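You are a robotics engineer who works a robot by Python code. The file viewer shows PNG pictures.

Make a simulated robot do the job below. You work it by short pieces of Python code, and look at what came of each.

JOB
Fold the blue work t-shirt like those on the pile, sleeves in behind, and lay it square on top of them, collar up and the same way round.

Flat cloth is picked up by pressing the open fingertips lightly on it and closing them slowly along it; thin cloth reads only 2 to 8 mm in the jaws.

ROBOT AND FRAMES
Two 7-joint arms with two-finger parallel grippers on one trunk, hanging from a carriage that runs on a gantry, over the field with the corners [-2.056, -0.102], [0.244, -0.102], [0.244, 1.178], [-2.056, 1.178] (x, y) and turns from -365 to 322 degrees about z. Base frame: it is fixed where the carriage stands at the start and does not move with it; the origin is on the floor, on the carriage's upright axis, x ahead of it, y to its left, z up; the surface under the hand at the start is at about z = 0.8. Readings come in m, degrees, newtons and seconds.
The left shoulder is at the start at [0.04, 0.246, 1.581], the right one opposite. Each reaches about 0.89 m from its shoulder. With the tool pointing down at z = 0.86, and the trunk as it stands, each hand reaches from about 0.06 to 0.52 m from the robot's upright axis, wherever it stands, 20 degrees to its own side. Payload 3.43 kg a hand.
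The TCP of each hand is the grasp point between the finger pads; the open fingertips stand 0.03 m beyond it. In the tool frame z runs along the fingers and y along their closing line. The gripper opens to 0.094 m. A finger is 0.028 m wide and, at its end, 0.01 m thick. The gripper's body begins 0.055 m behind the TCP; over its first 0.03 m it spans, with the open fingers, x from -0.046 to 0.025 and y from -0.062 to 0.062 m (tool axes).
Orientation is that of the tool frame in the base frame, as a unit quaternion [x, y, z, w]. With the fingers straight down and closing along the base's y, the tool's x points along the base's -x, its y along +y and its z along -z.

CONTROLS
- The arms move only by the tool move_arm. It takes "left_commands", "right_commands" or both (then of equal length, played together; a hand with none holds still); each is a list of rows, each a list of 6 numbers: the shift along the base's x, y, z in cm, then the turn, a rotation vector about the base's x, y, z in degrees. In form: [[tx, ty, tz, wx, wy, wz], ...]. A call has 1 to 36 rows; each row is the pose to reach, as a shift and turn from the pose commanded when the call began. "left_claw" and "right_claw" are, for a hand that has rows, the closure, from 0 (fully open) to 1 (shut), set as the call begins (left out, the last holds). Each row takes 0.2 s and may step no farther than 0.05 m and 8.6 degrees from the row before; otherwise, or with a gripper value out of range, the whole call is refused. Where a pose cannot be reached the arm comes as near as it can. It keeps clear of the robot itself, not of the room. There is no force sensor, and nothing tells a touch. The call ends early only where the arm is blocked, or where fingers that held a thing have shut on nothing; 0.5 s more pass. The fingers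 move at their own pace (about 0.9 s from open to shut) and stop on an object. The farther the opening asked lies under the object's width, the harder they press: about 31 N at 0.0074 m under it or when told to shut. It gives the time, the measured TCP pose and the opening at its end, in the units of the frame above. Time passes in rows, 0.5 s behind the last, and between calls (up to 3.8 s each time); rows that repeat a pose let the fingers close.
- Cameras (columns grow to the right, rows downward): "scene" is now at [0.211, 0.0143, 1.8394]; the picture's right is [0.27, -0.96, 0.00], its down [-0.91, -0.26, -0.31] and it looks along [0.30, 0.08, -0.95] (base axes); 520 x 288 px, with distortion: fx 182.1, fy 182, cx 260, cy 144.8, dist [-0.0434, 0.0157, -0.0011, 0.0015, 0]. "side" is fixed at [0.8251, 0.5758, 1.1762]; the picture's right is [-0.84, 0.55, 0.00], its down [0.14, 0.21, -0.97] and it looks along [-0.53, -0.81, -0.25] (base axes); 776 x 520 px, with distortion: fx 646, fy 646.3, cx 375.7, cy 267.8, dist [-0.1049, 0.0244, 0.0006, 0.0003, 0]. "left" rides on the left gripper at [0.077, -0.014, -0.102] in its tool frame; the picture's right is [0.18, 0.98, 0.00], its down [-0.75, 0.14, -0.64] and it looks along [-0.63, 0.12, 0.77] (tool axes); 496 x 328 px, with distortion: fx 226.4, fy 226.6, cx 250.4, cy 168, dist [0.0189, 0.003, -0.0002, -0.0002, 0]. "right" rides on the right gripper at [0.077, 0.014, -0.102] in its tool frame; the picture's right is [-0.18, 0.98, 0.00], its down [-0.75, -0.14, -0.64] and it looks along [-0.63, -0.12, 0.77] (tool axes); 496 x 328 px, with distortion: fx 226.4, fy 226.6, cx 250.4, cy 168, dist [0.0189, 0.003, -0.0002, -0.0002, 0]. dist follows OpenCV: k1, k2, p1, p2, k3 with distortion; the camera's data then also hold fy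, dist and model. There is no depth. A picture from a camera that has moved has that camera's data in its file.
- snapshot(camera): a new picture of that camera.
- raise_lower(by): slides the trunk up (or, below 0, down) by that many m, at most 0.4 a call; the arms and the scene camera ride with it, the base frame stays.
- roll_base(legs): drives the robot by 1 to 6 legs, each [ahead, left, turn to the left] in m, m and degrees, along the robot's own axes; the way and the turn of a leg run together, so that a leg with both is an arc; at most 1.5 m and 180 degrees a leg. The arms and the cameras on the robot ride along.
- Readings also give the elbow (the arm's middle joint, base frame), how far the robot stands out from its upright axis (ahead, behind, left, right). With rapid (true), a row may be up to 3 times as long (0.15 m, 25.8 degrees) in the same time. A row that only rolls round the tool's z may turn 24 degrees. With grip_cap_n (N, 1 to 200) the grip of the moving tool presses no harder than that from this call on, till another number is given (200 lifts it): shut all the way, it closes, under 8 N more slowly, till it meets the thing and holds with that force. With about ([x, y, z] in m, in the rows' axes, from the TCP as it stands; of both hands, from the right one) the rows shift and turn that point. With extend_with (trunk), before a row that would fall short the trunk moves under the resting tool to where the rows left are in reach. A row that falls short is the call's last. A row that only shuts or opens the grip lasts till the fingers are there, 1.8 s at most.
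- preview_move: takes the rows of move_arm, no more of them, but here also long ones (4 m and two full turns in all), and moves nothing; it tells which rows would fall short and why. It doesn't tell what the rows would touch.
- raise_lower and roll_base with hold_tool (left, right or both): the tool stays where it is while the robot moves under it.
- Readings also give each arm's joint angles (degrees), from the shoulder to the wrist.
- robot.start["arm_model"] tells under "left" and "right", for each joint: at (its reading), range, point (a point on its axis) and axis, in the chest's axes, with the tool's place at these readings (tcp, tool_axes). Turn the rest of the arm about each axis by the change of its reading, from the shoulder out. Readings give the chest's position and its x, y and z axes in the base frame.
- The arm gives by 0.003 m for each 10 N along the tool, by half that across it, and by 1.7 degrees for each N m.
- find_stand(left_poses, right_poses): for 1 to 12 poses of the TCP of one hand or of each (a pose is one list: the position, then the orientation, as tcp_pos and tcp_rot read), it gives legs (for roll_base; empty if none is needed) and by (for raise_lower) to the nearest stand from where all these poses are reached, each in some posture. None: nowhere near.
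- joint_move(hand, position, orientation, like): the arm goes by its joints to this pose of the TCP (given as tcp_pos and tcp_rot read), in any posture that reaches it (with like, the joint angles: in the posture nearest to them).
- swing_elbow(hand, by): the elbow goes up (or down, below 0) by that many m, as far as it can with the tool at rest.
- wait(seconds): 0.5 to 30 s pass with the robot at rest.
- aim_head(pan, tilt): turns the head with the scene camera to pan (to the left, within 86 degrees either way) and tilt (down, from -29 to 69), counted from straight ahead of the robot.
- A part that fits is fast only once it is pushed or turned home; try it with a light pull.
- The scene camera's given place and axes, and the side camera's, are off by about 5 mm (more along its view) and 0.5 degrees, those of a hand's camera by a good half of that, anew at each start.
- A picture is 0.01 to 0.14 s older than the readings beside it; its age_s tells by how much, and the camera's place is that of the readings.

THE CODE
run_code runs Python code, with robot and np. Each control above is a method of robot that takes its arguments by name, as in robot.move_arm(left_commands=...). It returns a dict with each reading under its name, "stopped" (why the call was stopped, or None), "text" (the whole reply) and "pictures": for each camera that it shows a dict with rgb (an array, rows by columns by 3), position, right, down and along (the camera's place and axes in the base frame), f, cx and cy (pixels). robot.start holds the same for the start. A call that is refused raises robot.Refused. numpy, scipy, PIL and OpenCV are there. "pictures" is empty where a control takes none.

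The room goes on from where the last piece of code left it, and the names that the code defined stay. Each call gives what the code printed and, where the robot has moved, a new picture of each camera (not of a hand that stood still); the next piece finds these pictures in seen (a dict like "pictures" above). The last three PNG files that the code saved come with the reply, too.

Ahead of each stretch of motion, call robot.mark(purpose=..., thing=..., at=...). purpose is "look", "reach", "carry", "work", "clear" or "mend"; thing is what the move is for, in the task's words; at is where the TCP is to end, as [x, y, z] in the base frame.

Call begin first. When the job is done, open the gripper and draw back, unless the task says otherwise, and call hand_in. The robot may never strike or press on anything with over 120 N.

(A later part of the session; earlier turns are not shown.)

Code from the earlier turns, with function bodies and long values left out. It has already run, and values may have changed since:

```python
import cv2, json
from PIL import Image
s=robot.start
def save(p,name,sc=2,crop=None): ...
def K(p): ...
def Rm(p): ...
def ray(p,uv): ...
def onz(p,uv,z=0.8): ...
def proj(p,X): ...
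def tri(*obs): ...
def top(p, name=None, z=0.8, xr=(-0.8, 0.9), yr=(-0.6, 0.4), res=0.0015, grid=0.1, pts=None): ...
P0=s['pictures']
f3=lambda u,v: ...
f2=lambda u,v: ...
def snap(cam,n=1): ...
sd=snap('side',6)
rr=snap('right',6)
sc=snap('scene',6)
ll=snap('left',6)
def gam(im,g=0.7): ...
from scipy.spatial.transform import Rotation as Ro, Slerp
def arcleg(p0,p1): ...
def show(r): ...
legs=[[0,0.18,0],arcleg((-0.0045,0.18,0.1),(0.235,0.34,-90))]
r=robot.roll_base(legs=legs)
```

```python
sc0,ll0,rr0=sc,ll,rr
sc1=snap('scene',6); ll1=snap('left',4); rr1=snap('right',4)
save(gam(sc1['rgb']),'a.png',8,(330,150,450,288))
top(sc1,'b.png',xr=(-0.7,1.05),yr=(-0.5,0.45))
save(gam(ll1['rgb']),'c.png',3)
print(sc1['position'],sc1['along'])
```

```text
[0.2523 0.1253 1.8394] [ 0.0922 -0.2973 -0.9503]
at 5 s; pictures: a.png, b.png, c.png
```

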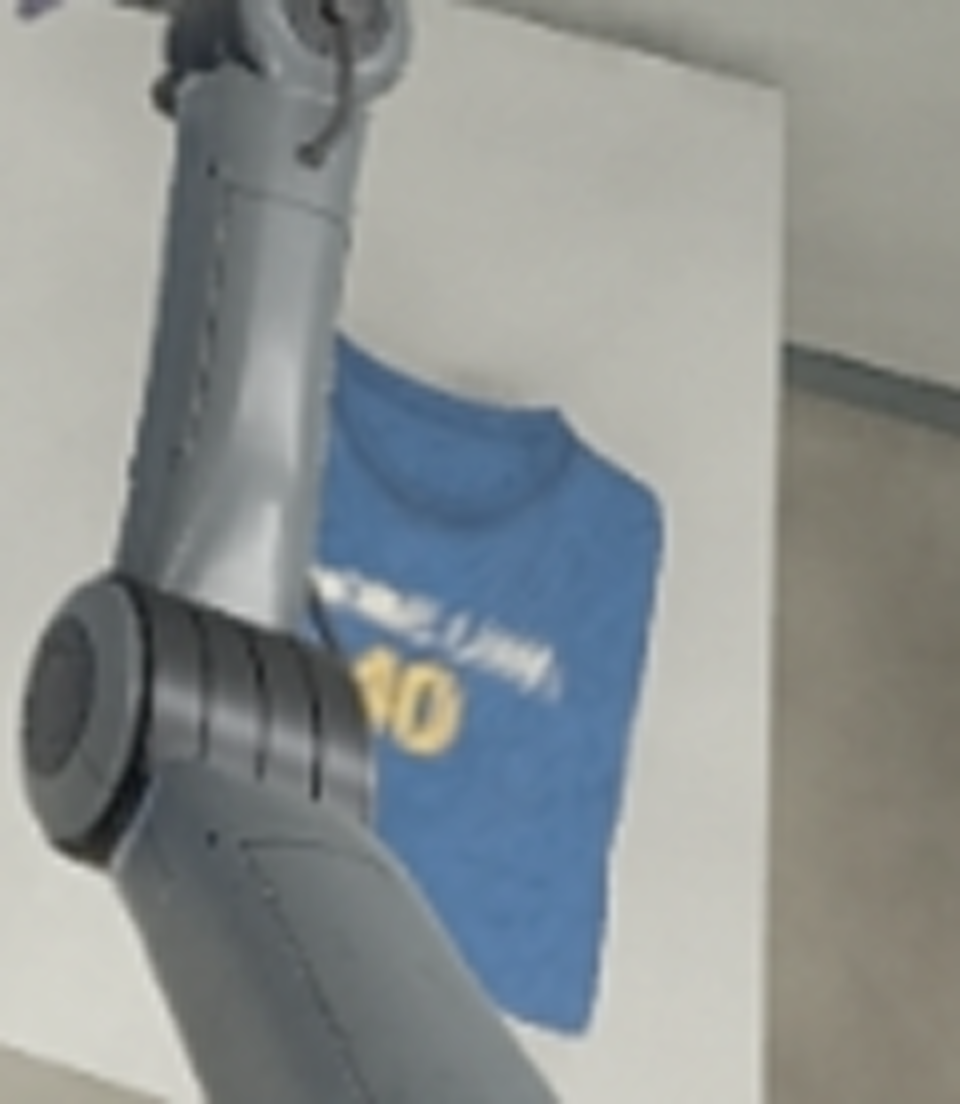

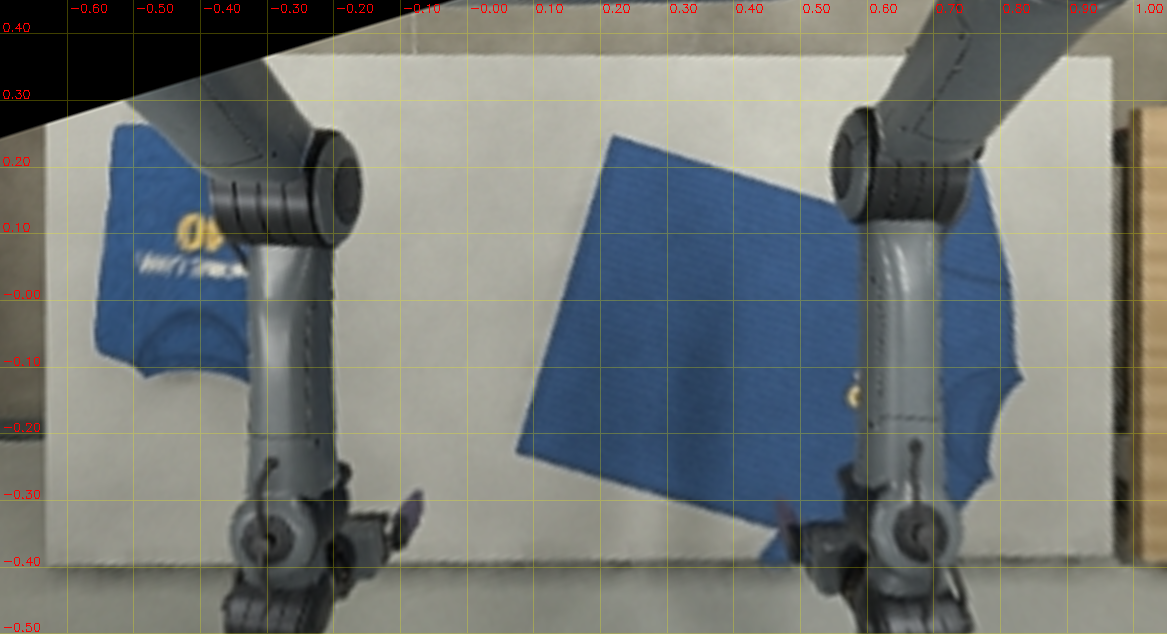

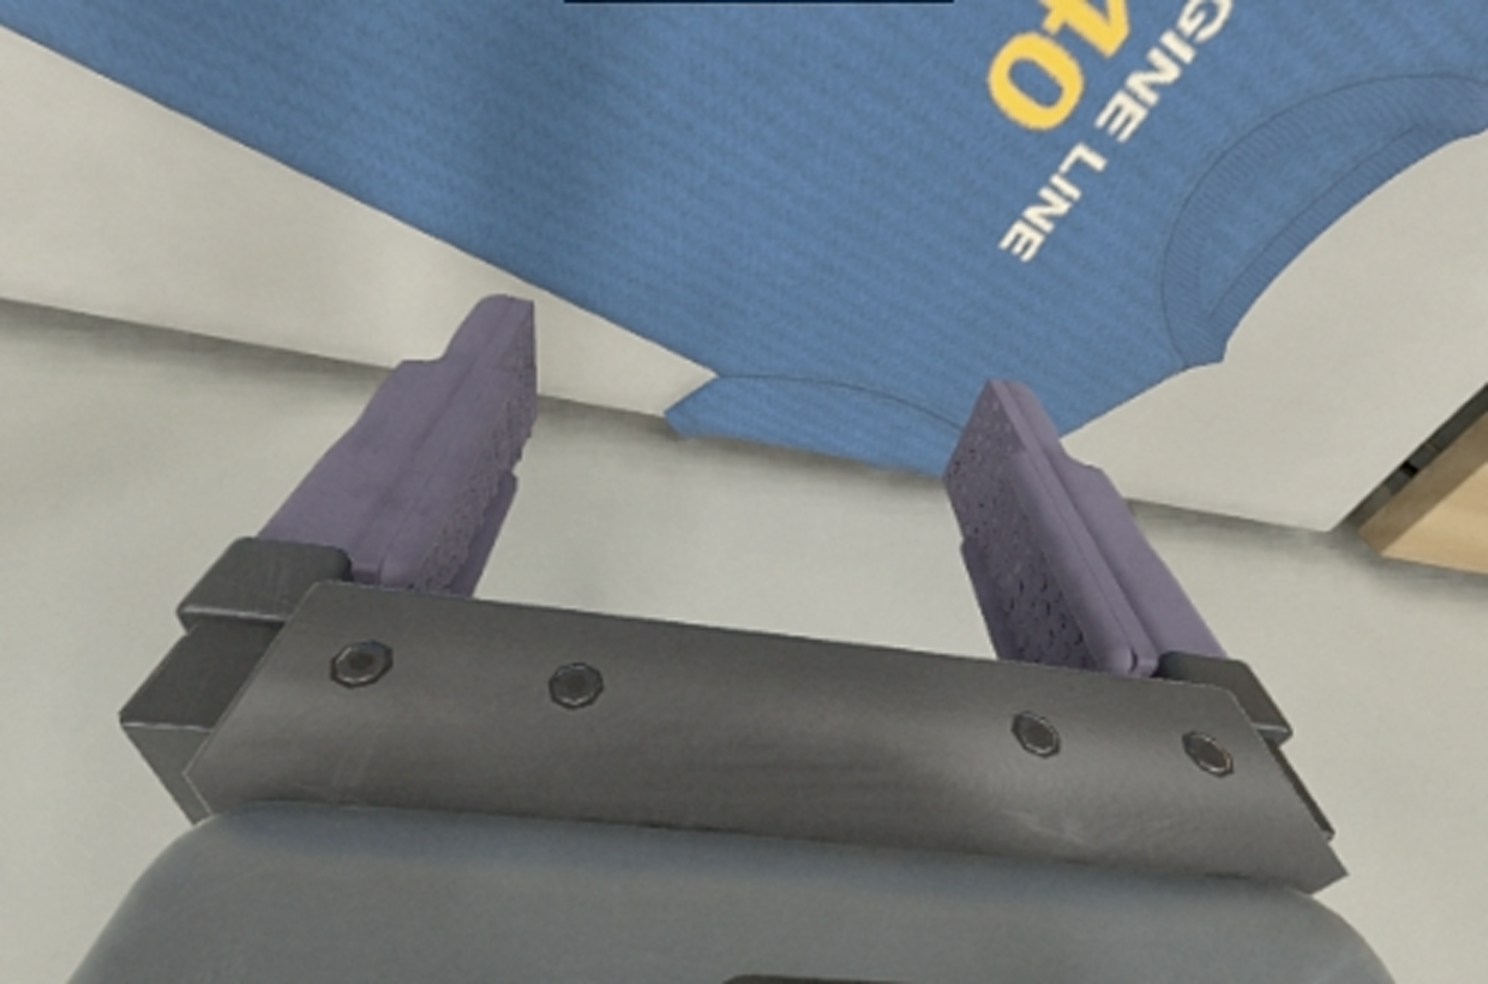

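```python
from scipy.optimize import least_squares
def fromtop(p,c,r_,x0=-0.7,y1=0.45,res=0.0015,z=0.8): return tuple(proj(p,[x0+c*res,y1-r_*res,z])[0])
f5=lambda u,v:((u+.5)/5-.5,(v+.5)/5-.5+310)
f8=lambda u,v:((u+.5)/8-.5+330,(v+.5)/8-.5+150)
f6=lambda u,v:((u+.5)/6-.5+600,(v+.5)/6-.5+230)
V={'sc0':('scene',sc0),'sc1':('scene',sc1),'sd':('side',sd),'l0':('left',ll0),'l1':('left',ll1),'r0':('right',rr0),'r1':('right',rr1)}
OBS={
'hemL':{'sc0':f3(674,569),'sd':f2(1335,929),'sc1':fromtop(sc1,612,135)},
'hemR':{'sc0':f3(908,727),'sd':f2(953,640),'sc1':fromtop(sc1,516,453),'r1':(349,45)},
'neckR':{'sc0':f3(997,366),'sd':f5(95,517),'r0':f3(853,554),'l1':f3(1223,361),'sc1':fromtop(sc1,993,478)},
'neckL':{'sc0':f3(932,330),'l0':f3(223,486),'sc1':fromtop(sc1,1023,379)},
'pitR':{'sc0':f3(1011,526),'sd':f5(1184,175),'r0':f3(598,31),'l1':f3(719,376)},
'pitL':{'sc0':f3(790,394),'l0':f3(560,259)},
'slL':{'sc0':f3(768,322),'l0':f3(679,473)},
'slL2':{'sc0':f3(768,392),'l0':f3(641,265)},
'Tpm':{'sc0':f3(1063,305),'l1':f3(1332,531),'sc1':fromtop(sc1,1113,556)},
'Tpp':{'sc0':f3(732,232),'sc1':fromtop(sc1,1112,58)},
'Tmm':{'sd':f2(1268,509),'sc1':fromtop(sc1,46,566)},
'zero':{'sd':f5(990,508),'r0':f3(1068,250),'l1':f3(1037,80),'sc0':f3(922,437)},
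'Eend':{'sd':f5(710,770),'l0':f3(250,288)},
'Eend2':{'sd':f5(830,412),'r0':f3(899,313),'l1':f3(1000,246)},
'pneck':{'sd':f6(618,254),'sc1':f8(556,407)},
}
del OBS['Eend']
cams=['scene','side','left','right']
def corr(p,c):
    q=dict(p); R=Rm(p); R2=Ro.from_rotvec(c[3:]).as_matrix()@R
    q['position']=np.array(p['position'])+R.T@c[:3]; q['right'],q['down'],q['along']=R2; return q
def solveBA(OBS,V,flat,zt_prior=None):
    names=list(OBS)
    X0=np.array([tri(*[(V[v][1],uv) for v,uv in OBS[n].items()])[0] for n in names])
    def res(x):
        C=x[:24].reshape(4,6); zt=x[24]; X=x[25:].reshape(-1,3); o=[]
        VV={v:corr(p,C[cams.index(c)]) for v,(c,p) in V.items()}
        for n,P in zip(names,X):
            for v,uv in OBS[n].items(): o+=list((proj(VV[v],P)[0]-uv)/(0.5 if V[v][0]=='scene' else 0.7))
            if n in flat: o.append((P[2]-zt-flat[n])/0.0015)
        for i,c in enumerate(cams):
            k=1 if i<2 else 0.55
            o+=list(C[i,:3]/(k*np.array([.004,.004,.007])))+list(C[i,3:]/(k*np.radians(0.45)))
        return np.array(o)
    sol=least_squares(res,np.r_[np.zeros(24),0.8,X0.ravel()],x_scale=0.01)
    cov=np.linalg.inv(sol.jac.T@sol.jac); x=sol.x
    print('rms',np.sqrt(np.mean(sol.fun**2)),'max',np.abs(sol.fun).max(),'zt',x[24],np.sqrt(cov[24,24]))
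    return dict(zip(cams,x[:24].reshape(4,6))),x[24],dict(zip(names,x[25:].reshape(-1,3)))
flat={n:0.003 for n in ['hemL','hemR','neckR','neckL','pitR','pitL','slL','slL2']}; flat.update(Tpm=0,Tpp=0,Tmm=0,zero=0.004,Eend2=0.004)
CC,zt,PT=solveBA(OBS,V,flat)
for k,v in CC.items(): print(k,v[:3],np.degrees(v[3:]))
for k,v in PT.items(): print(k,v)
sdc=corr(sd,CC['side']); s1c=corr(sc1,CC['scene']); s0c=corr(sc0,CC['scene'])
zp=PT['pneck'][2]
print('pile',onz(sdc,f6(320,323),zp),onz(sdc,f6(815,217),zp),onz(sdc,f6(1055,590),zp),onz(sdc,f6(320,490),zt),onz(sdc,f6(1055,738),zt))
print(onz(s1c,f8(665,505),zp),onz(s1c,f8(587,1037),zp),onz(s1c,f8(335,330),zp))
top(s0c,'a.png',z=zt+0.003,xr=(0,1.0),yr=(-0.45,0.4),res=0.001,pts=list(PT.values()))
top(s1c,'b.png',z=zp,xr=(-0.65,-0.1),yr=(-0.2,0.4),res=0.001,grid=0.05)
top(sdc,'c.png',z=zp,xr=(-0.65,-0.1),yr=(-0.2,0.4),res=0.001,grid=0.05)
```

```text
rms 0.4276210532504283 max 1.5091077228303753 zt 0.8024082533367545 0.0033280780169638617
scene [-0.003  -0.001   0.0029] [-0.263   0.6791 -0.0984]
side [0.0025 0.0003 0.0053] [-0.0501  0.0112 -0.0452]
left [ 0.0002  0.0004 -0.    ] [ 0.0498  0.0748 -0.0476]
right [-0.0012  0.0007  0.0012] [0.1029 0.105  0.0511]
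hemL [0.2346 0.244  0.8051]
hemR [ 0.0899 -0.2262  0.8056]
neckR [ 0.8073 -0.268   0.8045]
neckL [ 0.8514 -0.1205  0.8053]
pitR [ 0.4842 -0.3457  0.8049]
pitL [0.6286 0.1287 0.8055]
slL [0.7761 0.2171 0.8054]
slL2 [0.6231 0.1761 0.8053]
Tpm [ 0.9912 -0.3859  0.8023]
Tpp [0.9854 0.3645 0.8024]
Tmm [-0.6006 -0.3946  0.8023]
zero [ 0.6122 -0.1461  0.8083]
Eend2 [ 0.6305 -0.2277  0.8064]
pneck [-0.4265 -0.1076  0.8439]
pile [-0.26   -0.1138  0.8439] [-0.5385 -0.096   0.8439] [-0.1971  0.1497  0.8439] [-0.2247 -0.0849  0.8024] [-0.204   0.1531  0.8024]
[-0.4996 -0.0652  0.8439] [-0.4714  0.2507  0.8439] [-0.2799 -0.1147  0.8439]
at 5 s; pictures: a.png, b.png, c.png
```

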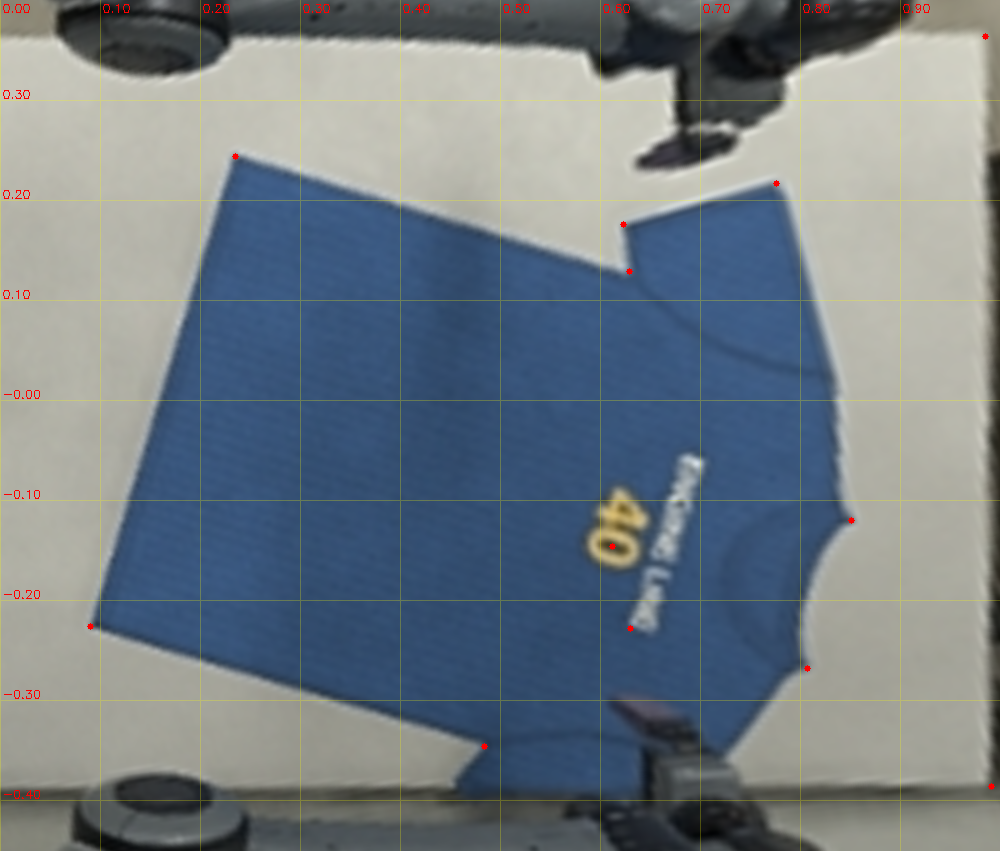

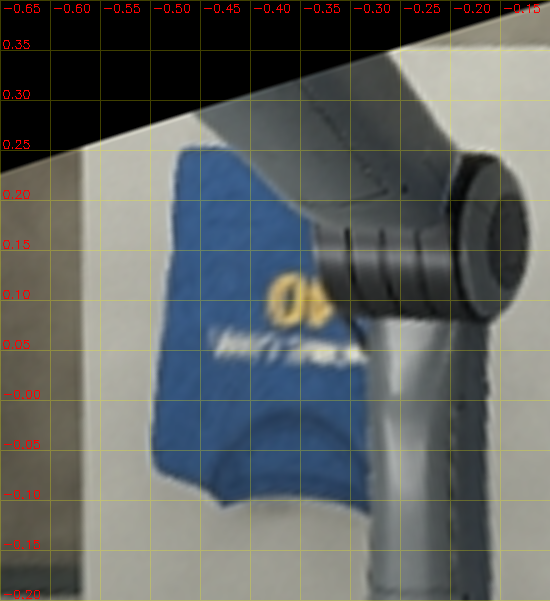

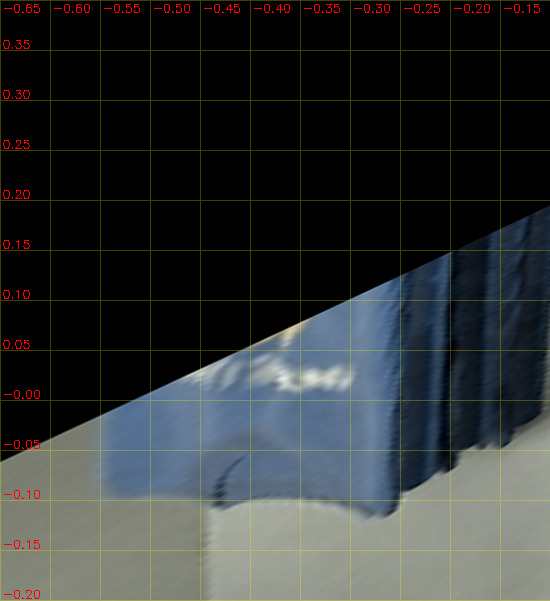

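```python
hc=(PT['hemL']+PT['hemR'])/2; nc=(PT['neckL']+PT['neckR'])/2
u=(nc-hc); u[2]=0; print(np.linalg.norm(u)); u/=np.linalg.norm(u); v=np.array([-u[1],u[0],0]); yaw0=np.degrees(np.arctan2(u[1],u[0])); print(u,yaw0)
for k in ['hemL','hemR','pitL','pitR','slL','slL2','neckL','neckR']: print(k,(PT[k]-hc)@u,(PT[k]-hc)@v)
DOWN=Ro.from_quat([0,1,0,0])
def ori(yaw,tilt=0,tdir=0):
    # yaw: heading of the hand (camera on its back side); tilt: fingers lean toward azimuth tdir
    ax=np.array([np.sin(np.radians(tdir)),-np.cos(np.radians(tdir)),0])
    return Ro.from_rotvec(ax*np.radians(tilt))*Ro.from_euler('z',yaw,degrees=True)*DOWN
ST={'r':r}; CMD={}
def sync(r,hands=('left','right')):
    ST['r']=r
    for h in hands: CMD[h]=(np.array(r[h+'_tcp_pos'],float),Ro.from_quat(r[h+'_tcp_rot']))
sync(r)
from scipy.interpolate import PchipInterpolator
def path(W,step=0.04,astep=7.0,n=None,ease=True):
    # W: hand -> list of (pos,rot), same count; smooth path through them, from the commanded pose
    hs=list(W); L={h:[CMD[h]]+list(W[h]) for h in hs}; m=len(L[hs[0]])
    seg=[max(max(np.linalg.norm(np.array(L[h][i+1][0])-L[h][i][0])/step,np.degrees((L[h][i+1][1]*L[h][i][1].inv()).magnitude())/astep,1e-3) for h in hs) for i in range(m-1)]
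    T=np.r_[0,np.cumsum(seg)]
    P={h:(PchipInterpolator(T,np.array([w[0] for w in L[h]])) if m>2 else (lambda t,h=h:np.array([L[h][0][0]+(np.array(L[h][1][0])-L[h][0][0])*x/T[-1] for x in t]))) for h in hs}
    S={h:Slerp(T,Ro.concatenate([w[1] for w in L[h]])) for h in hs}
    N=n or max(1,int(np.ceil(T[-1]))+(1 if ease else 0))
    while True:
        if ease and N>=4:
            w=np.ones(N); w[0]=w[-1]=0.5; ts=np.cumsum(w)/w.sum()*T[-1]
        else: ts=np.arange(1,N+1)/N*T[-1]
        ts=np.minimum(ts,T[-1]); out={h:list(zip(P[h](ts),S[h](ts))) for h in hs}
        ok=True
        for h in hs:
            q=[CMD[h]]+out[h]
            for a,b in zip(q,q[1:]):
                if np.linalg.norm(a[0]-b[0])>0.049 or np.degrees((b[1]*a[1].inv()).magnitude())>8.4: ok=False
        if ok: return out
        N+=1
def rows(pl):
    return {h+'_commands':[[float(x) for x in np.r_[(np.array(p)-CMD[h][0])*100,np.degrees((R*CMD[h][1].inv()).as_rotvec())]] for p,R in pl[h]] for h in pl}
def prev(pl):
    q=robot.preview_move(**rows(pl)); print(q['text']); return q
def go(pl,quiet=False,**kw):
    r=robot.move_arm(**rows(pl),**kw); ST['r']=r
    for h in pl:
        e=np.array(r[h+'_tcp_pos'])-pl[h][-1][0]
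        if r['stopped'] or np.linalg.norm(e)>0.012: sync(r,(h,)); print('RESYNC',h,r['stopped'])
        else: CMD[h]=(np.array(pl[h][-1][0]),pl[h][-1][1])
        print(h,'pos',r[h+'_tcp_pos'],'err mm',(e*1000).round(1),'rot err',np.degrees((Ro.from_quat(r[h+'_tcp_rot'])*pl[h][-1][1].inv()).as_rotvec()).round(1),'w',r[h+'_grip_width'],'q',r[h+'_joint angles'],'elb',r[h+'_elbow'])
    print('t',r['t'],'chest',r['chest position'],'|',r['text'].split('head pan')[-1].split('\n',1)[-1])
    return r
def claw(w): return float(1-w/0.094)
def sp(a,l,z): p=hc+a*u+l*v; p[2]=z; return p
GL,GR=sp(0.64,0.135,0.83),sp(0.022,0.135,0.83); print(GL,GR)
# own kinematics
AM=s['arm_model']
def fk(h,q):
    m=AM[h]; R=np.eye(3); t=np.zeros(3); pts=[]
    for i in range(7):
        p=np.array(m['point'][i]); pts.append(R@p+t)
        Ri=Ro.from_rotvec(np.array(m['axis'][i])*np.radians(q[i]-m['at'][i])).as_matrix()
        t=R@(p-Ri@p)+t; R=R@Ri
    return R@np.array(m['tcp'])+t,R@np.array(m['tool_axes']).T,pts
def ik(h,pos,rot,base,q0):
    Rb=Ro.from_euler('z',base[3],degrees=True).as_matrix(); pt=Rb.T@(np.array(pos)-base[:3]); Rt=Rb.T@rot.as_matrix()
    lo,hi=np.array(AM[h]['range']).T; q0=np.clip(q0,lo+1,hi-1)
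    def f(q):
        p,R,_=fk(h,q); return np.r_[(p-pt)*1000,Ro.from_matrix(R@Rt.T).as_rotvec()*200,(q-q0)*0.01]
    so=least_squares(f,q0,bounds=(lo,hi)); p,R,pts=fk(h,so.x)
    return so.x,np.linalg.norm(so.fun[:6]),Rb@pts[3]+base[:3]
for dz in (0,-0.1,-0.15):
    b=np.array([0.2323,0.3358,1.5805+dz,-88.5])
    for h,G in (('left',GL),('right',GR)):
        q,e,el=ik(h,G,ori(yaw0),b,np.array(r[h+'_joint angles'])); print(dz,h,q.round(0),round(e,1),el)
q=robot.find_stand(left_poses=[list(GL)+list(ori(yaw0).as_quat())],right_poses=[list(GR)+list(ori(yaw0).as_quat())]); print(q['text'])
pl=path({'left':[(GL+[0,0,.18],ori(yaw0))],'right':[(GR+[0,0,.18],ori(yaw0))]}); _=prev(pl)
```

```text
0.6973333113928755
[ 0.9566 -0.2913  0.    ] -16.934042986736912
hemL 0.0007301619110033905 0.2459981562802709
hemR -0.0007301619110034043 -0.2459981562802709
pitL 0.4112377368684094 0.25046509587421956
pitR 0.41130053665866095 -0.24539937571090173
slL 0.5266035329990105 0.37803481400336936
slL2 0.39214948228389396 0.294228682378167
neckL 0.6969546524952511 0.07696629353668437
neckR 0.6977119702904999 -0.07696629353668429
[ 0.8138 -0.0484  0.83  ] [0.2226 0.1316 0.83  ]
0 left [ 27.  22.  37.  10.   0. -40.  29.] 32.9 [0.6301 0.1442 1.3195]
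0 right [ -6.   3. -51.  63.   5. -57. -25.] 0.0 [-0.0063  0.3052  1.2407]
-0.1 left [ 19.  13.  42.  46.   9. -68.  19.] 0.0 [0.5812 0.1775 1.1808]
-0.1 right [ -9.  12. -54.  90.  -1. -75. -16.] 0.0 [-0.0609  0.3197  1.1451]
-0.15 left [ 16.  10.  41.  60.  14. -79.  15.] 0.0 [0.564  0.1919 1.12  ]
-0.15 right [-10.  14. -53. 100.  -6. -83. -11.] 0.0 [-0.0734  0.3252  1.0976]
legs: []
by: -0.3
every row is in reach
at 5 s; pictures: scene, side
```

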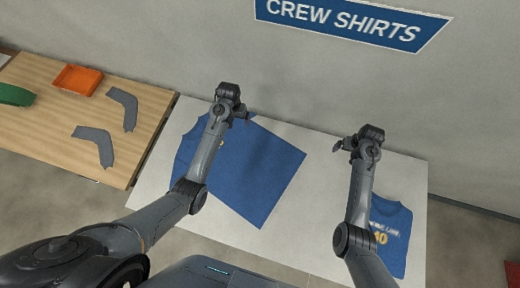

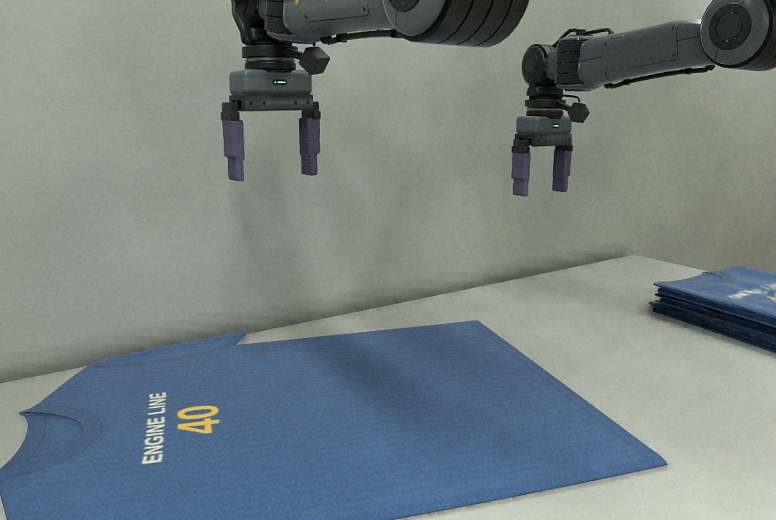

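```python
print('sign',tri((s0c,f3(1378,470)),(s1c,(254,19))))
print('skirting',onz(s1c,f8(800,385),0.0),onz(s1c,f8(950,432),0.0))
GL,GR=sp(0.64,-0.135,0.83),sp(0.022,-0.135,0.83); print(GL,GR)
def chk(tag,b,poses,q0):
    out={}
    for h,(p,R) in poses.items():
        q,e,el=ik(h,p,R,np.array(b,float),q0[h]); out[h]=q; print(tag,h,q.round(0),round(e,1),el.round(2))
    return out
q0={h:np.array(r[h+'_joint angles']) for h in ('left','right')}
b=[0.237,0.15,1.46,-88.5]
q1=chk('grasp',b,{'left':(GL,ori(yaw0)),'right':(GR,ori(yaw0))},q0)
q2=chk('mid',b,{'left':([0.64,-0.25,1.05],ori(-8,20,-98)),'right':([0.03,-0.17,1.05],ori(-8,20,-98))},q1)
q3=chk('up',b,{'left':([0.555,-0.24,1.22],ori(1.5,50,-88.5)),'right':([-0.063,-0.256,1.22],ori(1.5,50,-88.5))},q2)
q3=chk('up2',b,{'left':([0.555,-0.24,1.36],ori(1.5,70,-88.5)),'right':([-0.063,-0.256,1.36],ori(1.5,70,-88.5))},q3)
b=[-0.06,0.05,1.46,0]
q4=q3
for x,z,t in [(0.45,1.36,70),(0.62,1.34,65),(0.5,1.2,55),(0.3,1.0,45),(0.13,0.85,35)]:
    q4=chk('lay%.2f'%x,b,{'left':([x,0.36,z],ori(90,t,0)),'right':([x,-0.258,z],ori(90,t,0))},q4)
```

```text
sign (array([ 0.4505, -0.4178,  1.4095]), [0.0013, 0.0013])
skirting [-1.2936 -0.4171  0.    ] [-1.4687 -0.413   0.    ]
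[ 0.7352 -0.3067  0.83  ] [ 0.144  -0.1267  0.83  ]
grasp left [ 22.   8.  31.  49.  16. -72.  26.] 0.0 [ 0.55 -0.03  1.16]
grasp right [-13.  12. -31.  95. -15. -77. -24.] 0.0 [-0.06  0.15  1.13]
mid left [  1. -11.  29. 118.  21. -98.  29.] 0.0 [0.44 0.08 1.12]
mid right [-27.  14.  -9. 137. -17. -90. -48.] 0.0 [-0.09  0.22  1.15]
up left [ -3.  12.  -8. 144.  84. -92.  20.] 17.9 [0.55 0.11 1.13]
up right [  -3.   12.   -7.  144.   84.  -93. -160.] 17.4 [-0.07  0.09  1.13]
up2 left [  16.   15.    3.  144.   84. -111.   16.] 69.5 [ 0.57 -0.    1.15]
up2 right [  16.   14.    4.  144.   84. -112. -165.] 68.6 [-0.09 -0.02  1.15]
lay0.45 left [ 22.   2.  -4. 137.  84. -88.  10.] 0.0 [0.14 0.31 1.16]
lay0.45 right [  22.    2.   -5.  138.   84.  -88. -169.] 0.0 [ 0.14 -0.21  1.16]
lay0.62 left [ 40. -23.  24. 105.  26. -70.  33.] 0.0 [0.21 0.18 1.24]
lay0.62 right [  40.  -23.   24.  105.   26.  -70. -147.] 0.0 [ 0.2  -0.08  1.23]
lay0.50 left [ 12. -23.  26. 121.  -8. -73.  64.] 0.0 [0.07 0.18 1.16]
lay0.50 right [  12.  -23.   25.  121.   -7.  -73. -117.] 0.0 [ 0.07 -0.08  1.16]
lay0.30 left [-26. -23.  33. 124. -36. -47.  86.] 0.0 [-0.13  0.18  1.16]
lay0.30 right [-26. -23.  32. 124. -35. -47. -94.] 0.0 [-0.14 -0.08  1.16]
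lay0.13 left [-41. -23.  36. 107. -33. -27.  76.] 0.0 [-0.21  0.18  1.2 ]
lay0.13 right [ -41.  -23.   35.  107.  -33.  -27. -104.] 0.0 [-0.21 -0.08  1.2 ]
at 5 s; pictures: none, as the robot has not moved
```

```python
robot.mark(purpose="reach",thing="blue work t-shirt, far fold line at shoulder and hem",at=[float(x) for x in GL])
r=robot.roll_base(legs=[[0.185,0,0]],hold_tool="both"); show(r)
r=robot.raise_lower(by=-0.12); show(r); sync(r)
pl=path({'left':[(GL+[0,0,.06],ori(yaw0))],'right':[(GR+[0,0,.06],ori(yaw0))]})
q=prev(pl)
if 'every row is in reach' in q['text']:
    r=go(pl,left_claw=claw(0.06),right_claw=claw(0.06))
```

```text
stopped None
t 6.4
left_tcp_pos [0.4753, -0.1969, 1.1108]
left_tcp_rot [0.698, 0.716, 0.0, 0.0]
left_grip_width 0.094
left_joint angles [14.8, -0.2, -3.1, 86.4, 3.3, -101.2, -0.2]
left_elbow [0.481, 0.164, 1.261]
right_tcp_pos [-0.0422, -0.2126, 1.0479]
right_tcp_rot [0.697, 0.717, 0.001, 0.0]
right_grip_width 0.094
right_joint angles [15.2, 1.2, 4.3, 75.9, 4.3, -91.2, -8.8]
right_elbow [-0.018, 0.148, 1.262]
robot x, y, heading [0.2326, 0.3137, -88.4]
chest position [0.2329, 0.3137, 1.5805]
stands out [0.56, 0.09, 0.3, 0.35]
stopped None
t 8.5
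left_tcp_pos [0.4754, -0.1965, 0.9916]
left_tcp_rot [0.698, 0.716, 0.0, 0.0]
left_grip_width 0.094
left_joint angles [14.8, -0.2, -3.1, 86.5, 3.2, -101.3, -0.2]
left_elbow [0.481, 0.164, 1.141]
right_tcp_pos [-0.0423, -0.2119, 0.9283]
right_tcp_rot [0.697, 0.717, 0.001, 0.0]
right_grip_width 0.094
right_joint angles [15.1, 1.2, 4.5, 76.0, 3.3, -91.3, -8.0]
right_elbow [-0.019, 0.149, 1.142]
robot x, y, heading [0.2326, 0.314, -88.4]
chest position [0.2328, 0.3141, 1.4607]
stands out [0.56, 0.09, 0.3, 0.35]
left hand would fall short: row 10, 11, 12 (row 10: the arm is stretched; short by 0.016 m and 4.0 degrees; the last pose is in reach with the trunk moved by -0.1 m; with extend_with the robot looks for a place from which the rows are in reach)
at 8 s; pictures: scene, right, left, side
```

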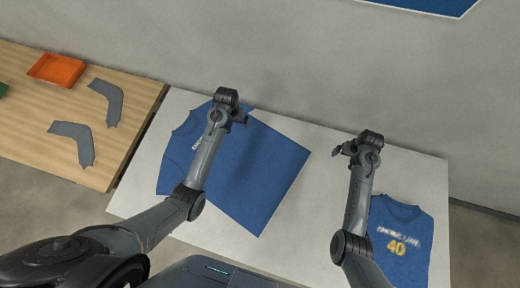

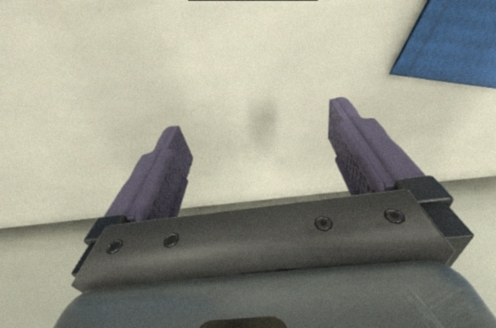

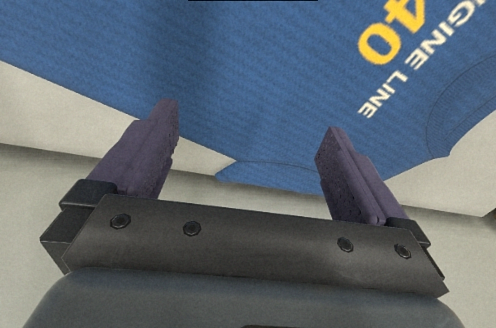

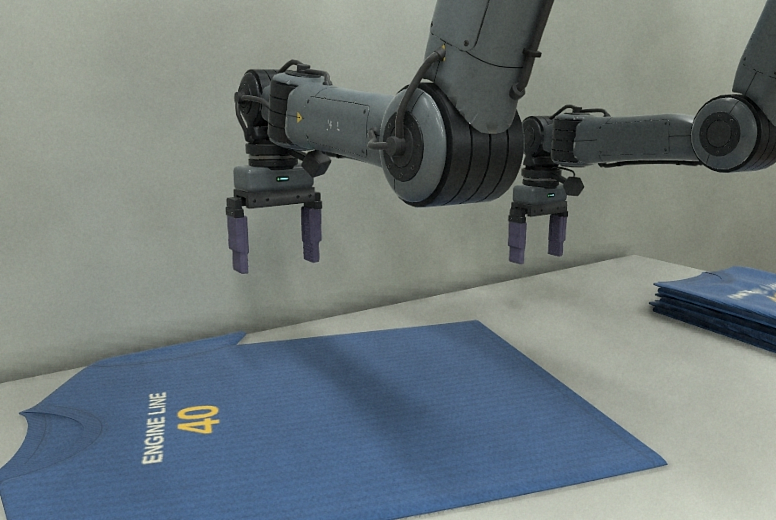

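```python
fw=np.array([np.cos(np.radians(-88.4)),np.sin(np.radians(-88.4)),0]); D=0.155
pl=path({'left':[(GL+[0,0,.075]-fw*(D+0.008),ori(yaw0))],'right':[(GR+[0,0,.075]-fw*(D+0.008),ori(yaw0))]})
q=prev(pl)
if 'every row is in reach' in q['text']:
    r=go(pl,left_claw=claw(0.06),right_claw=claw(0.06))
    print(r['stands out'])
    r=robot.roll_base(legs=[[D,0,0]]); print(r['text']); sync(r)
```

```text
every row is in reach
left pos [0.7302, -0.1429, 0.9044] err mm [-0.4  0.8 -0.6] rot err [-0.2 -0.1  0.1] w 0.0601 q [17.7, 6.8, 26.0, 67.3, 23.7, -85.6, 21.3] elb [0.537, 0.154, 1.15]
right pos [0.1396, 0.0365, 0.9044] err mm [ 0.2  0.2 -0.6] rot err [ 0.1 -0.2 -0.1] w 0.0601 q [-17.2, 8.5, -25.1, 108.4, -19.5, -89.1, -25.6] elb [-0.051, 0.339, 1.13]
t 11.4 chest [0.2328, 0.3141, 1.4607] | , tilt: [15.7, 71.9]
[0.52, 0.1, 0.54, 0.35]
t: 13.1
left_tcp_pos: [0.7336, -0.298, 0.9044]
left_tcp_rot: [0.148, 0.989, -0.002, 0.001]
left_grip_width: 0.0601
left_joint angles: [17.9, 6.9, 25.9, 67.0, 23.6, -85.5, 21.3]
left_elbow: [0.541, -0.001, 1.151]
right_tcp_pos: [0.1431, -0.1168, 0.9044]
right_tcp_rot: [0.149, 0.989, 0.001, 0.002]
right_grip_width: 0.0601
right_joint angles: [-17.2, 8.4, -25.0, 108.4, -19.5, -89.1, -25.6]
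right_elbow: [-0.046, 0.187, 1.13]
trunk travel left (down, up): [-0.614, 0.167]
robot x, y, heading: [0.2354, 0.1592, -88.3]
stands out: [0.52, 0.1, 0.54, 0.35]
chest position: [0.237, 0.1608, 1.4607]
chest axes: [[0.0252, -0.9997, 0.0002], [0.9997, 0.0252, 0.0], [0.0, 0.0003, 1.0]]
head pan, tilt: [15.7, 71.9]
at 13 s; pictures: scene, right, left, side
```

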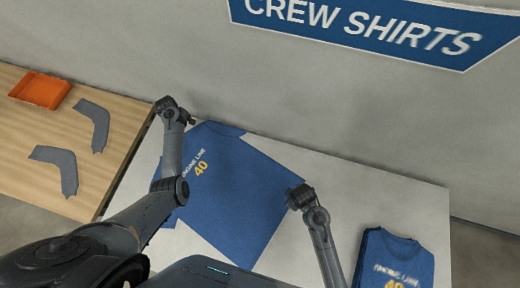

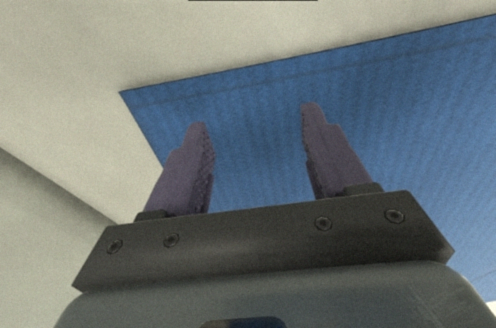

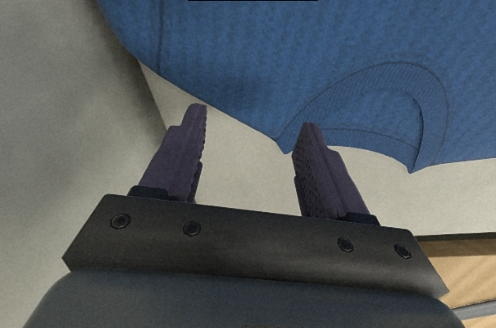

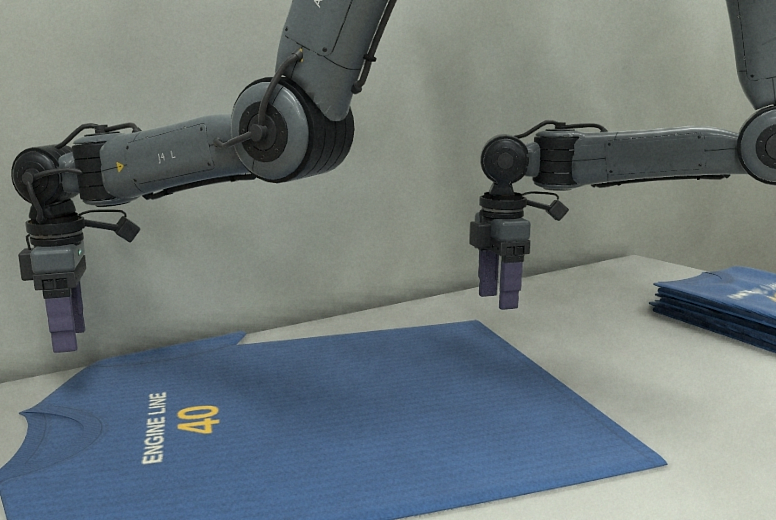

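```python
ll2=snap('left',4); rr2=snap('right',4); sc2=snap('scene',5)
def mark(p,pts,name,sc=3,g=0.75):
    im=cv2.resize(gam(p['rgb'],g),None,fx=sc,fy=sc,interpolation=cv2.INTER_CUBIC)
    for uv in proj(p,pts) if len(pts) else []:
        if abs(uv[0])<3000: cv2.circle(im,(int(round((uv[0]+.5)*sc-.5)),int(round((uv[1]+.5)*sc-.5))),3,(255,0,0),-1)
    Image.fromarray(im).save(name)
fing=lambda G:[[*(G+a*u+b*v)[:2],0.805] for a in(-.014,.014) for b in(-.04,-.03,.03,.04)]
mark(corr(ll2,CC['left']),list(PT.values())+fing(GL),'a.png')
mark(corr(rr2,CC['right']),list(PT.values())+fing(GR),'b.png')
top(corr(sc2,CC['scene']),'c.png',z=0.852,xr=(-0.65,-0.1),yr=(-0.2,0.4),res=0.001,grid=0.05)
```

```text
at 13 s; pictures: a.png, b.png, c.png
```

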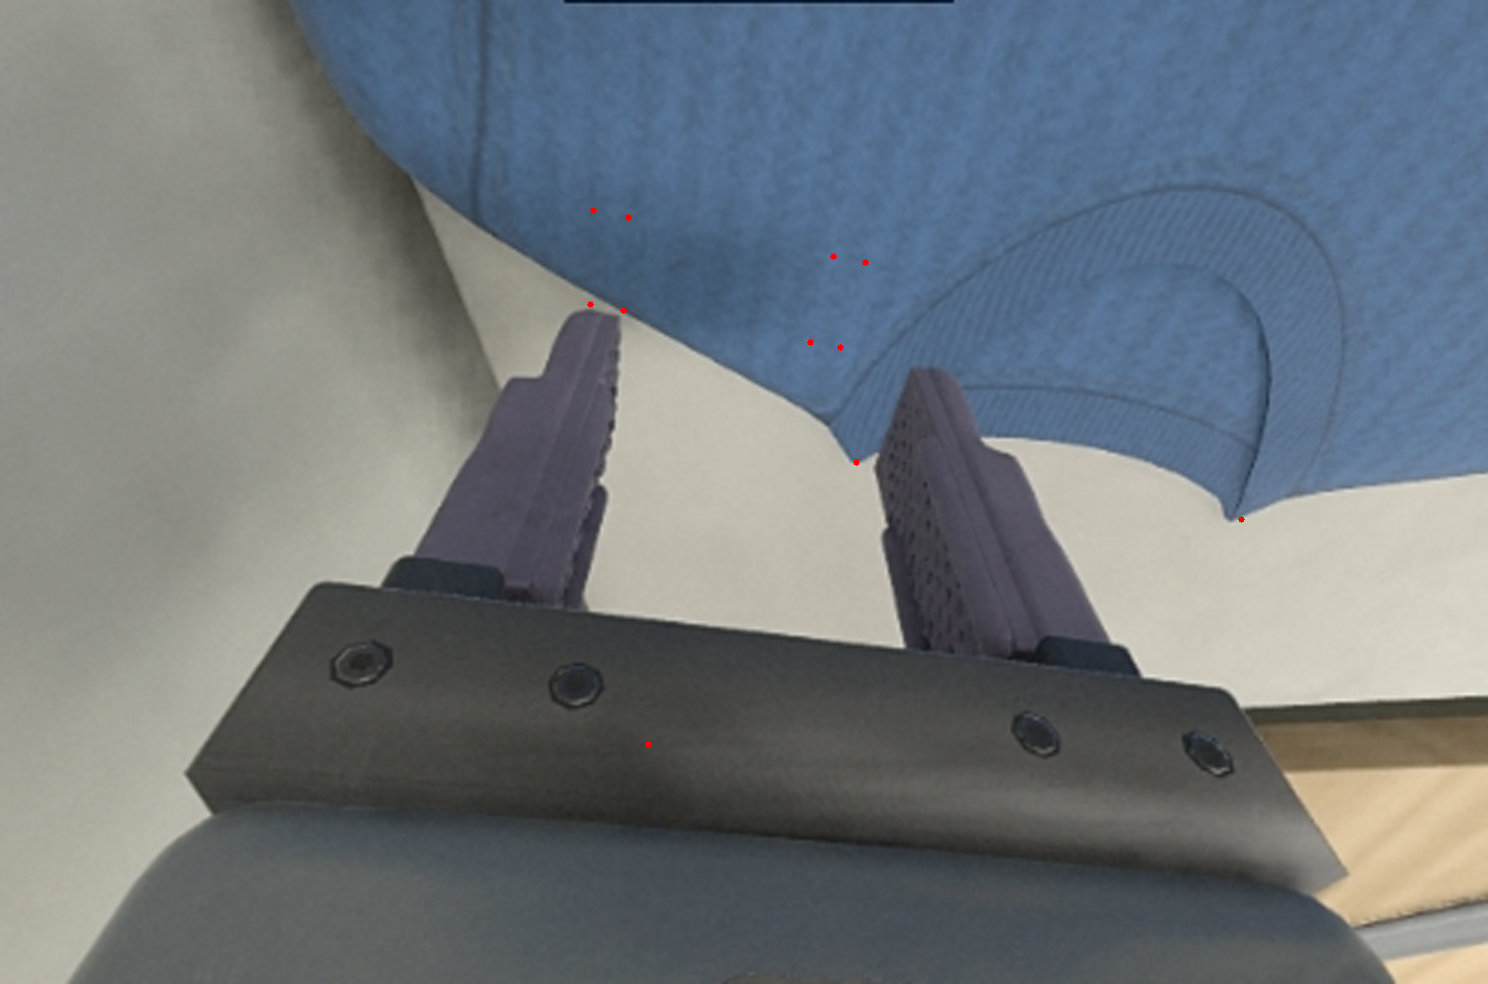

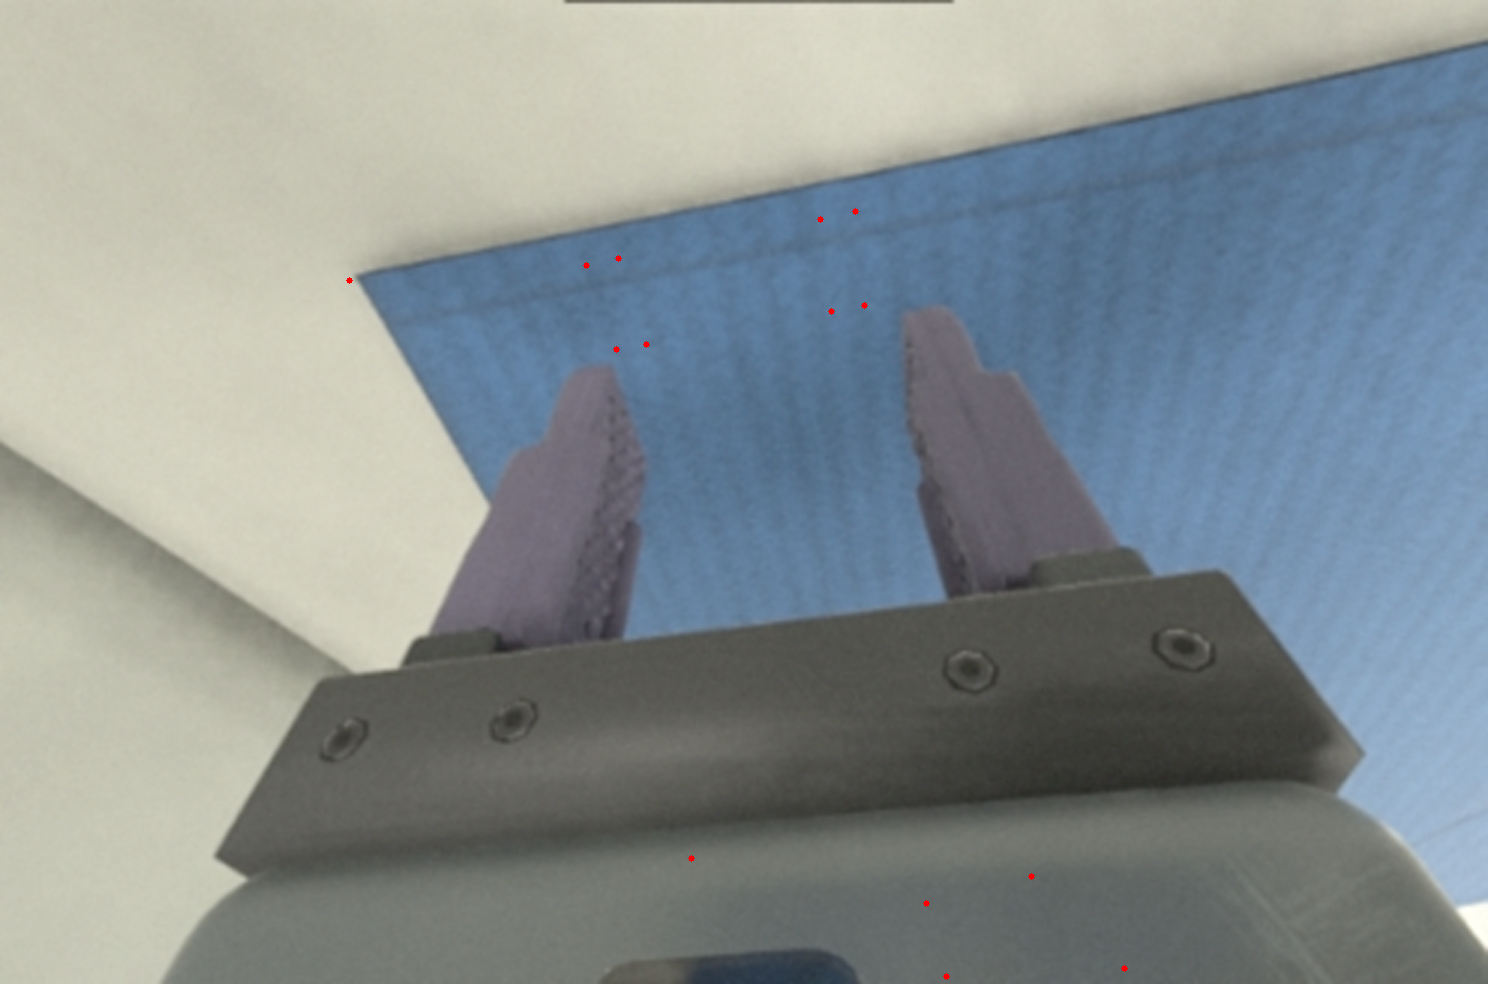

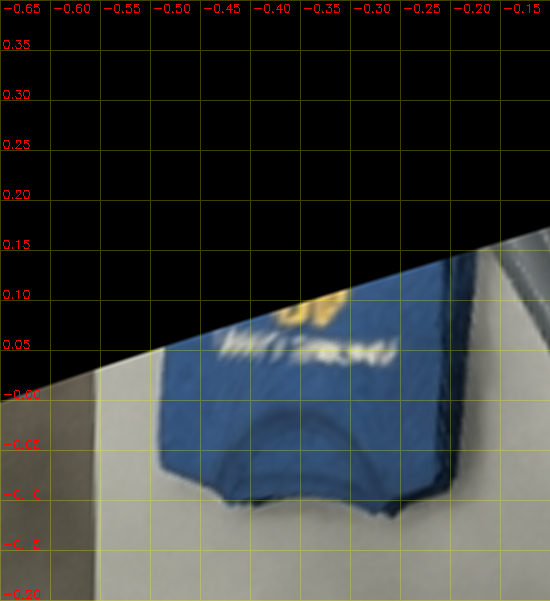

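```python
V.update(l2=('left',ll2),r2=('right',rr2))
OBS['hemR']['r2']=f3(356,275); OBS['neckR']['l2']=f3(857,463); OBS['neckL']['l2']=f3(1232,521)
CC,zt,PT=solveBA(OBS,V,flat)
for k in ('hemL','hemR','neckL','neckR'): print(k,PT[k])
hc=(PT['hemL']+PT['hemR'])/2; nc=(PT['neckL']+PT['neckR'])/2
u=(nc-hc); u[2]=0; u/=np.linalg.norm(u); v=np.array([-u[1],u[0],0]); yaw0=np.degrees(np.arctan2(u[1],u[0]))
GL,GR=sp(0.638,-0.135,0.8305),sp(0.022,-0.135,0.8305); print(GL,GR,yaw0)
robot.mark(purpose="reach",thing="blue work t-shirt, far fold line at shoulder and hem",at=[float(x) for x in GL])
pl={h:[(np.r_[CMD[h][0][:2]+(G[:2]-CMD[h][0][:2])*k,G[2]+dz],ori(yaw0)) for k,dz in ((.5,.052),(.9,.027),(1,.011),(1,.004),(1,0))] for h,G in (('left',GL),('right',GR))}
r=go(pl)
```

```text
rms 0.4388181831071107 max 1.5200910392849998 zt 0.8006351123549503 0.0023052980581841145
hemL [0.2344 0.2447 0.8034]
hemR [ 0.0896 -0.2261  0.8038]
neckL [ 0.8535 -0.1221  0.8032]
neckR [ 0.8084 -0.2681  0.8031]
[ 0.7327 -0.3062  0.8305] [ 0.1436 -0.1262  0.8305] -16.99291115174461
left pos [0.7334, -0.3069, 0.8324] err mm [ 0.7 -0.7  1.9] rot err [0.  0.1 0.1] w 0.0601 q [24.7, 7.7, 30.8, 46.0, 18.7, -70.3, 22.9] elb [0.55, -0.035, 1.169]
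right pos [0.1438, -0.1269, 0.8322] err mm [ 0.2 -0.7  1.7] rot err [ 0.1 -0.1 -0.3] w 0.0601 q [-11.5, 10.7, -29.8, 93.6, -17.0, -77.8, -23.4] elb [-0.057, 0.153, 1.127]
t 14.5 chest [0.2371, 0.1605, 1.461] | , tilt: [15.7, 71.9]
at 14 s; pictures: scene, right, left, side
```

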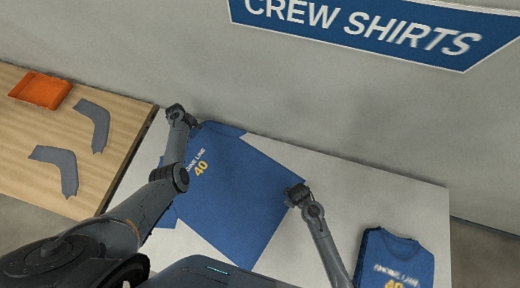

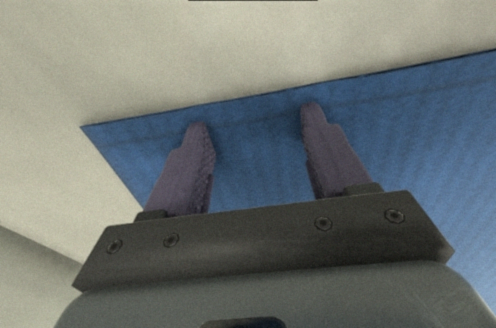

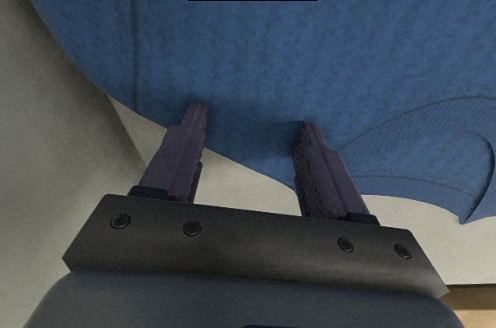

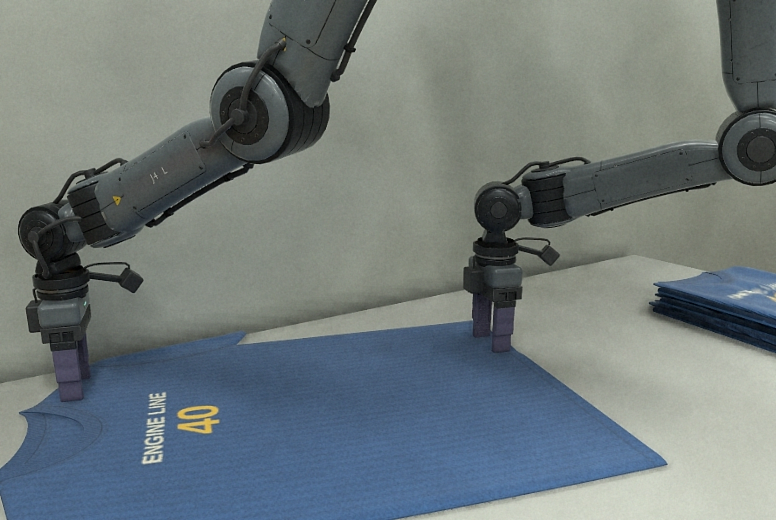

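```python
def hold(hs=('left','right'),n=1): return {h:[CMD[h]]*n for h in hs}
robot.mark(purpose="work",thing="blue work t-shirt, pinch the fold line",at=[float(x) for x in GL])
r=go(hold(),left_claw=1,right_claw=1,grip_cap_n=7)
save(gam(r['pictures']['right']['rgb']),'a.png',4,(100,40,400,240))
save(gam(r['pictures']['left']['rgb']),'b.png',4,(100,40,400,240))
```

```text
left pos [0.7336, -0.3076, 0.8325] err mm [ 0.9 -1.4  2. ] rot err [0.  0.  0.2] w 0.0047 q [24.7, 7.7, 30.7, 46.0, 18.9, -70.2, 22.9] elb [0.549, -0.036, 1.169]
right pos [0.1445, -0.1275, 0.8324] err mm [ 0.9 -1.3  1.9] rot err [ 0.   0.  -0.1] w 0.0051 q [-11.3, 10.8, -30.0, 93.6, -17.0, -77.9, -23.3] elb [-0.057, 0.152, 1.126]
t 19.9 chest [0.2372, 0.1603, 1.4607] | , tilt: [15.7, 71.9]
Traceback (most recent call last):
  File "code13", line 5, in <module>
    save(gam(r['pictures']['right']['rgb']),'a.png',4,(100,40,400,240))
             ~~~~~~~~~~~~~^^^^^^^^^
KeyError: 'right'
at 20 s; pictures: scene, right, left, side
```

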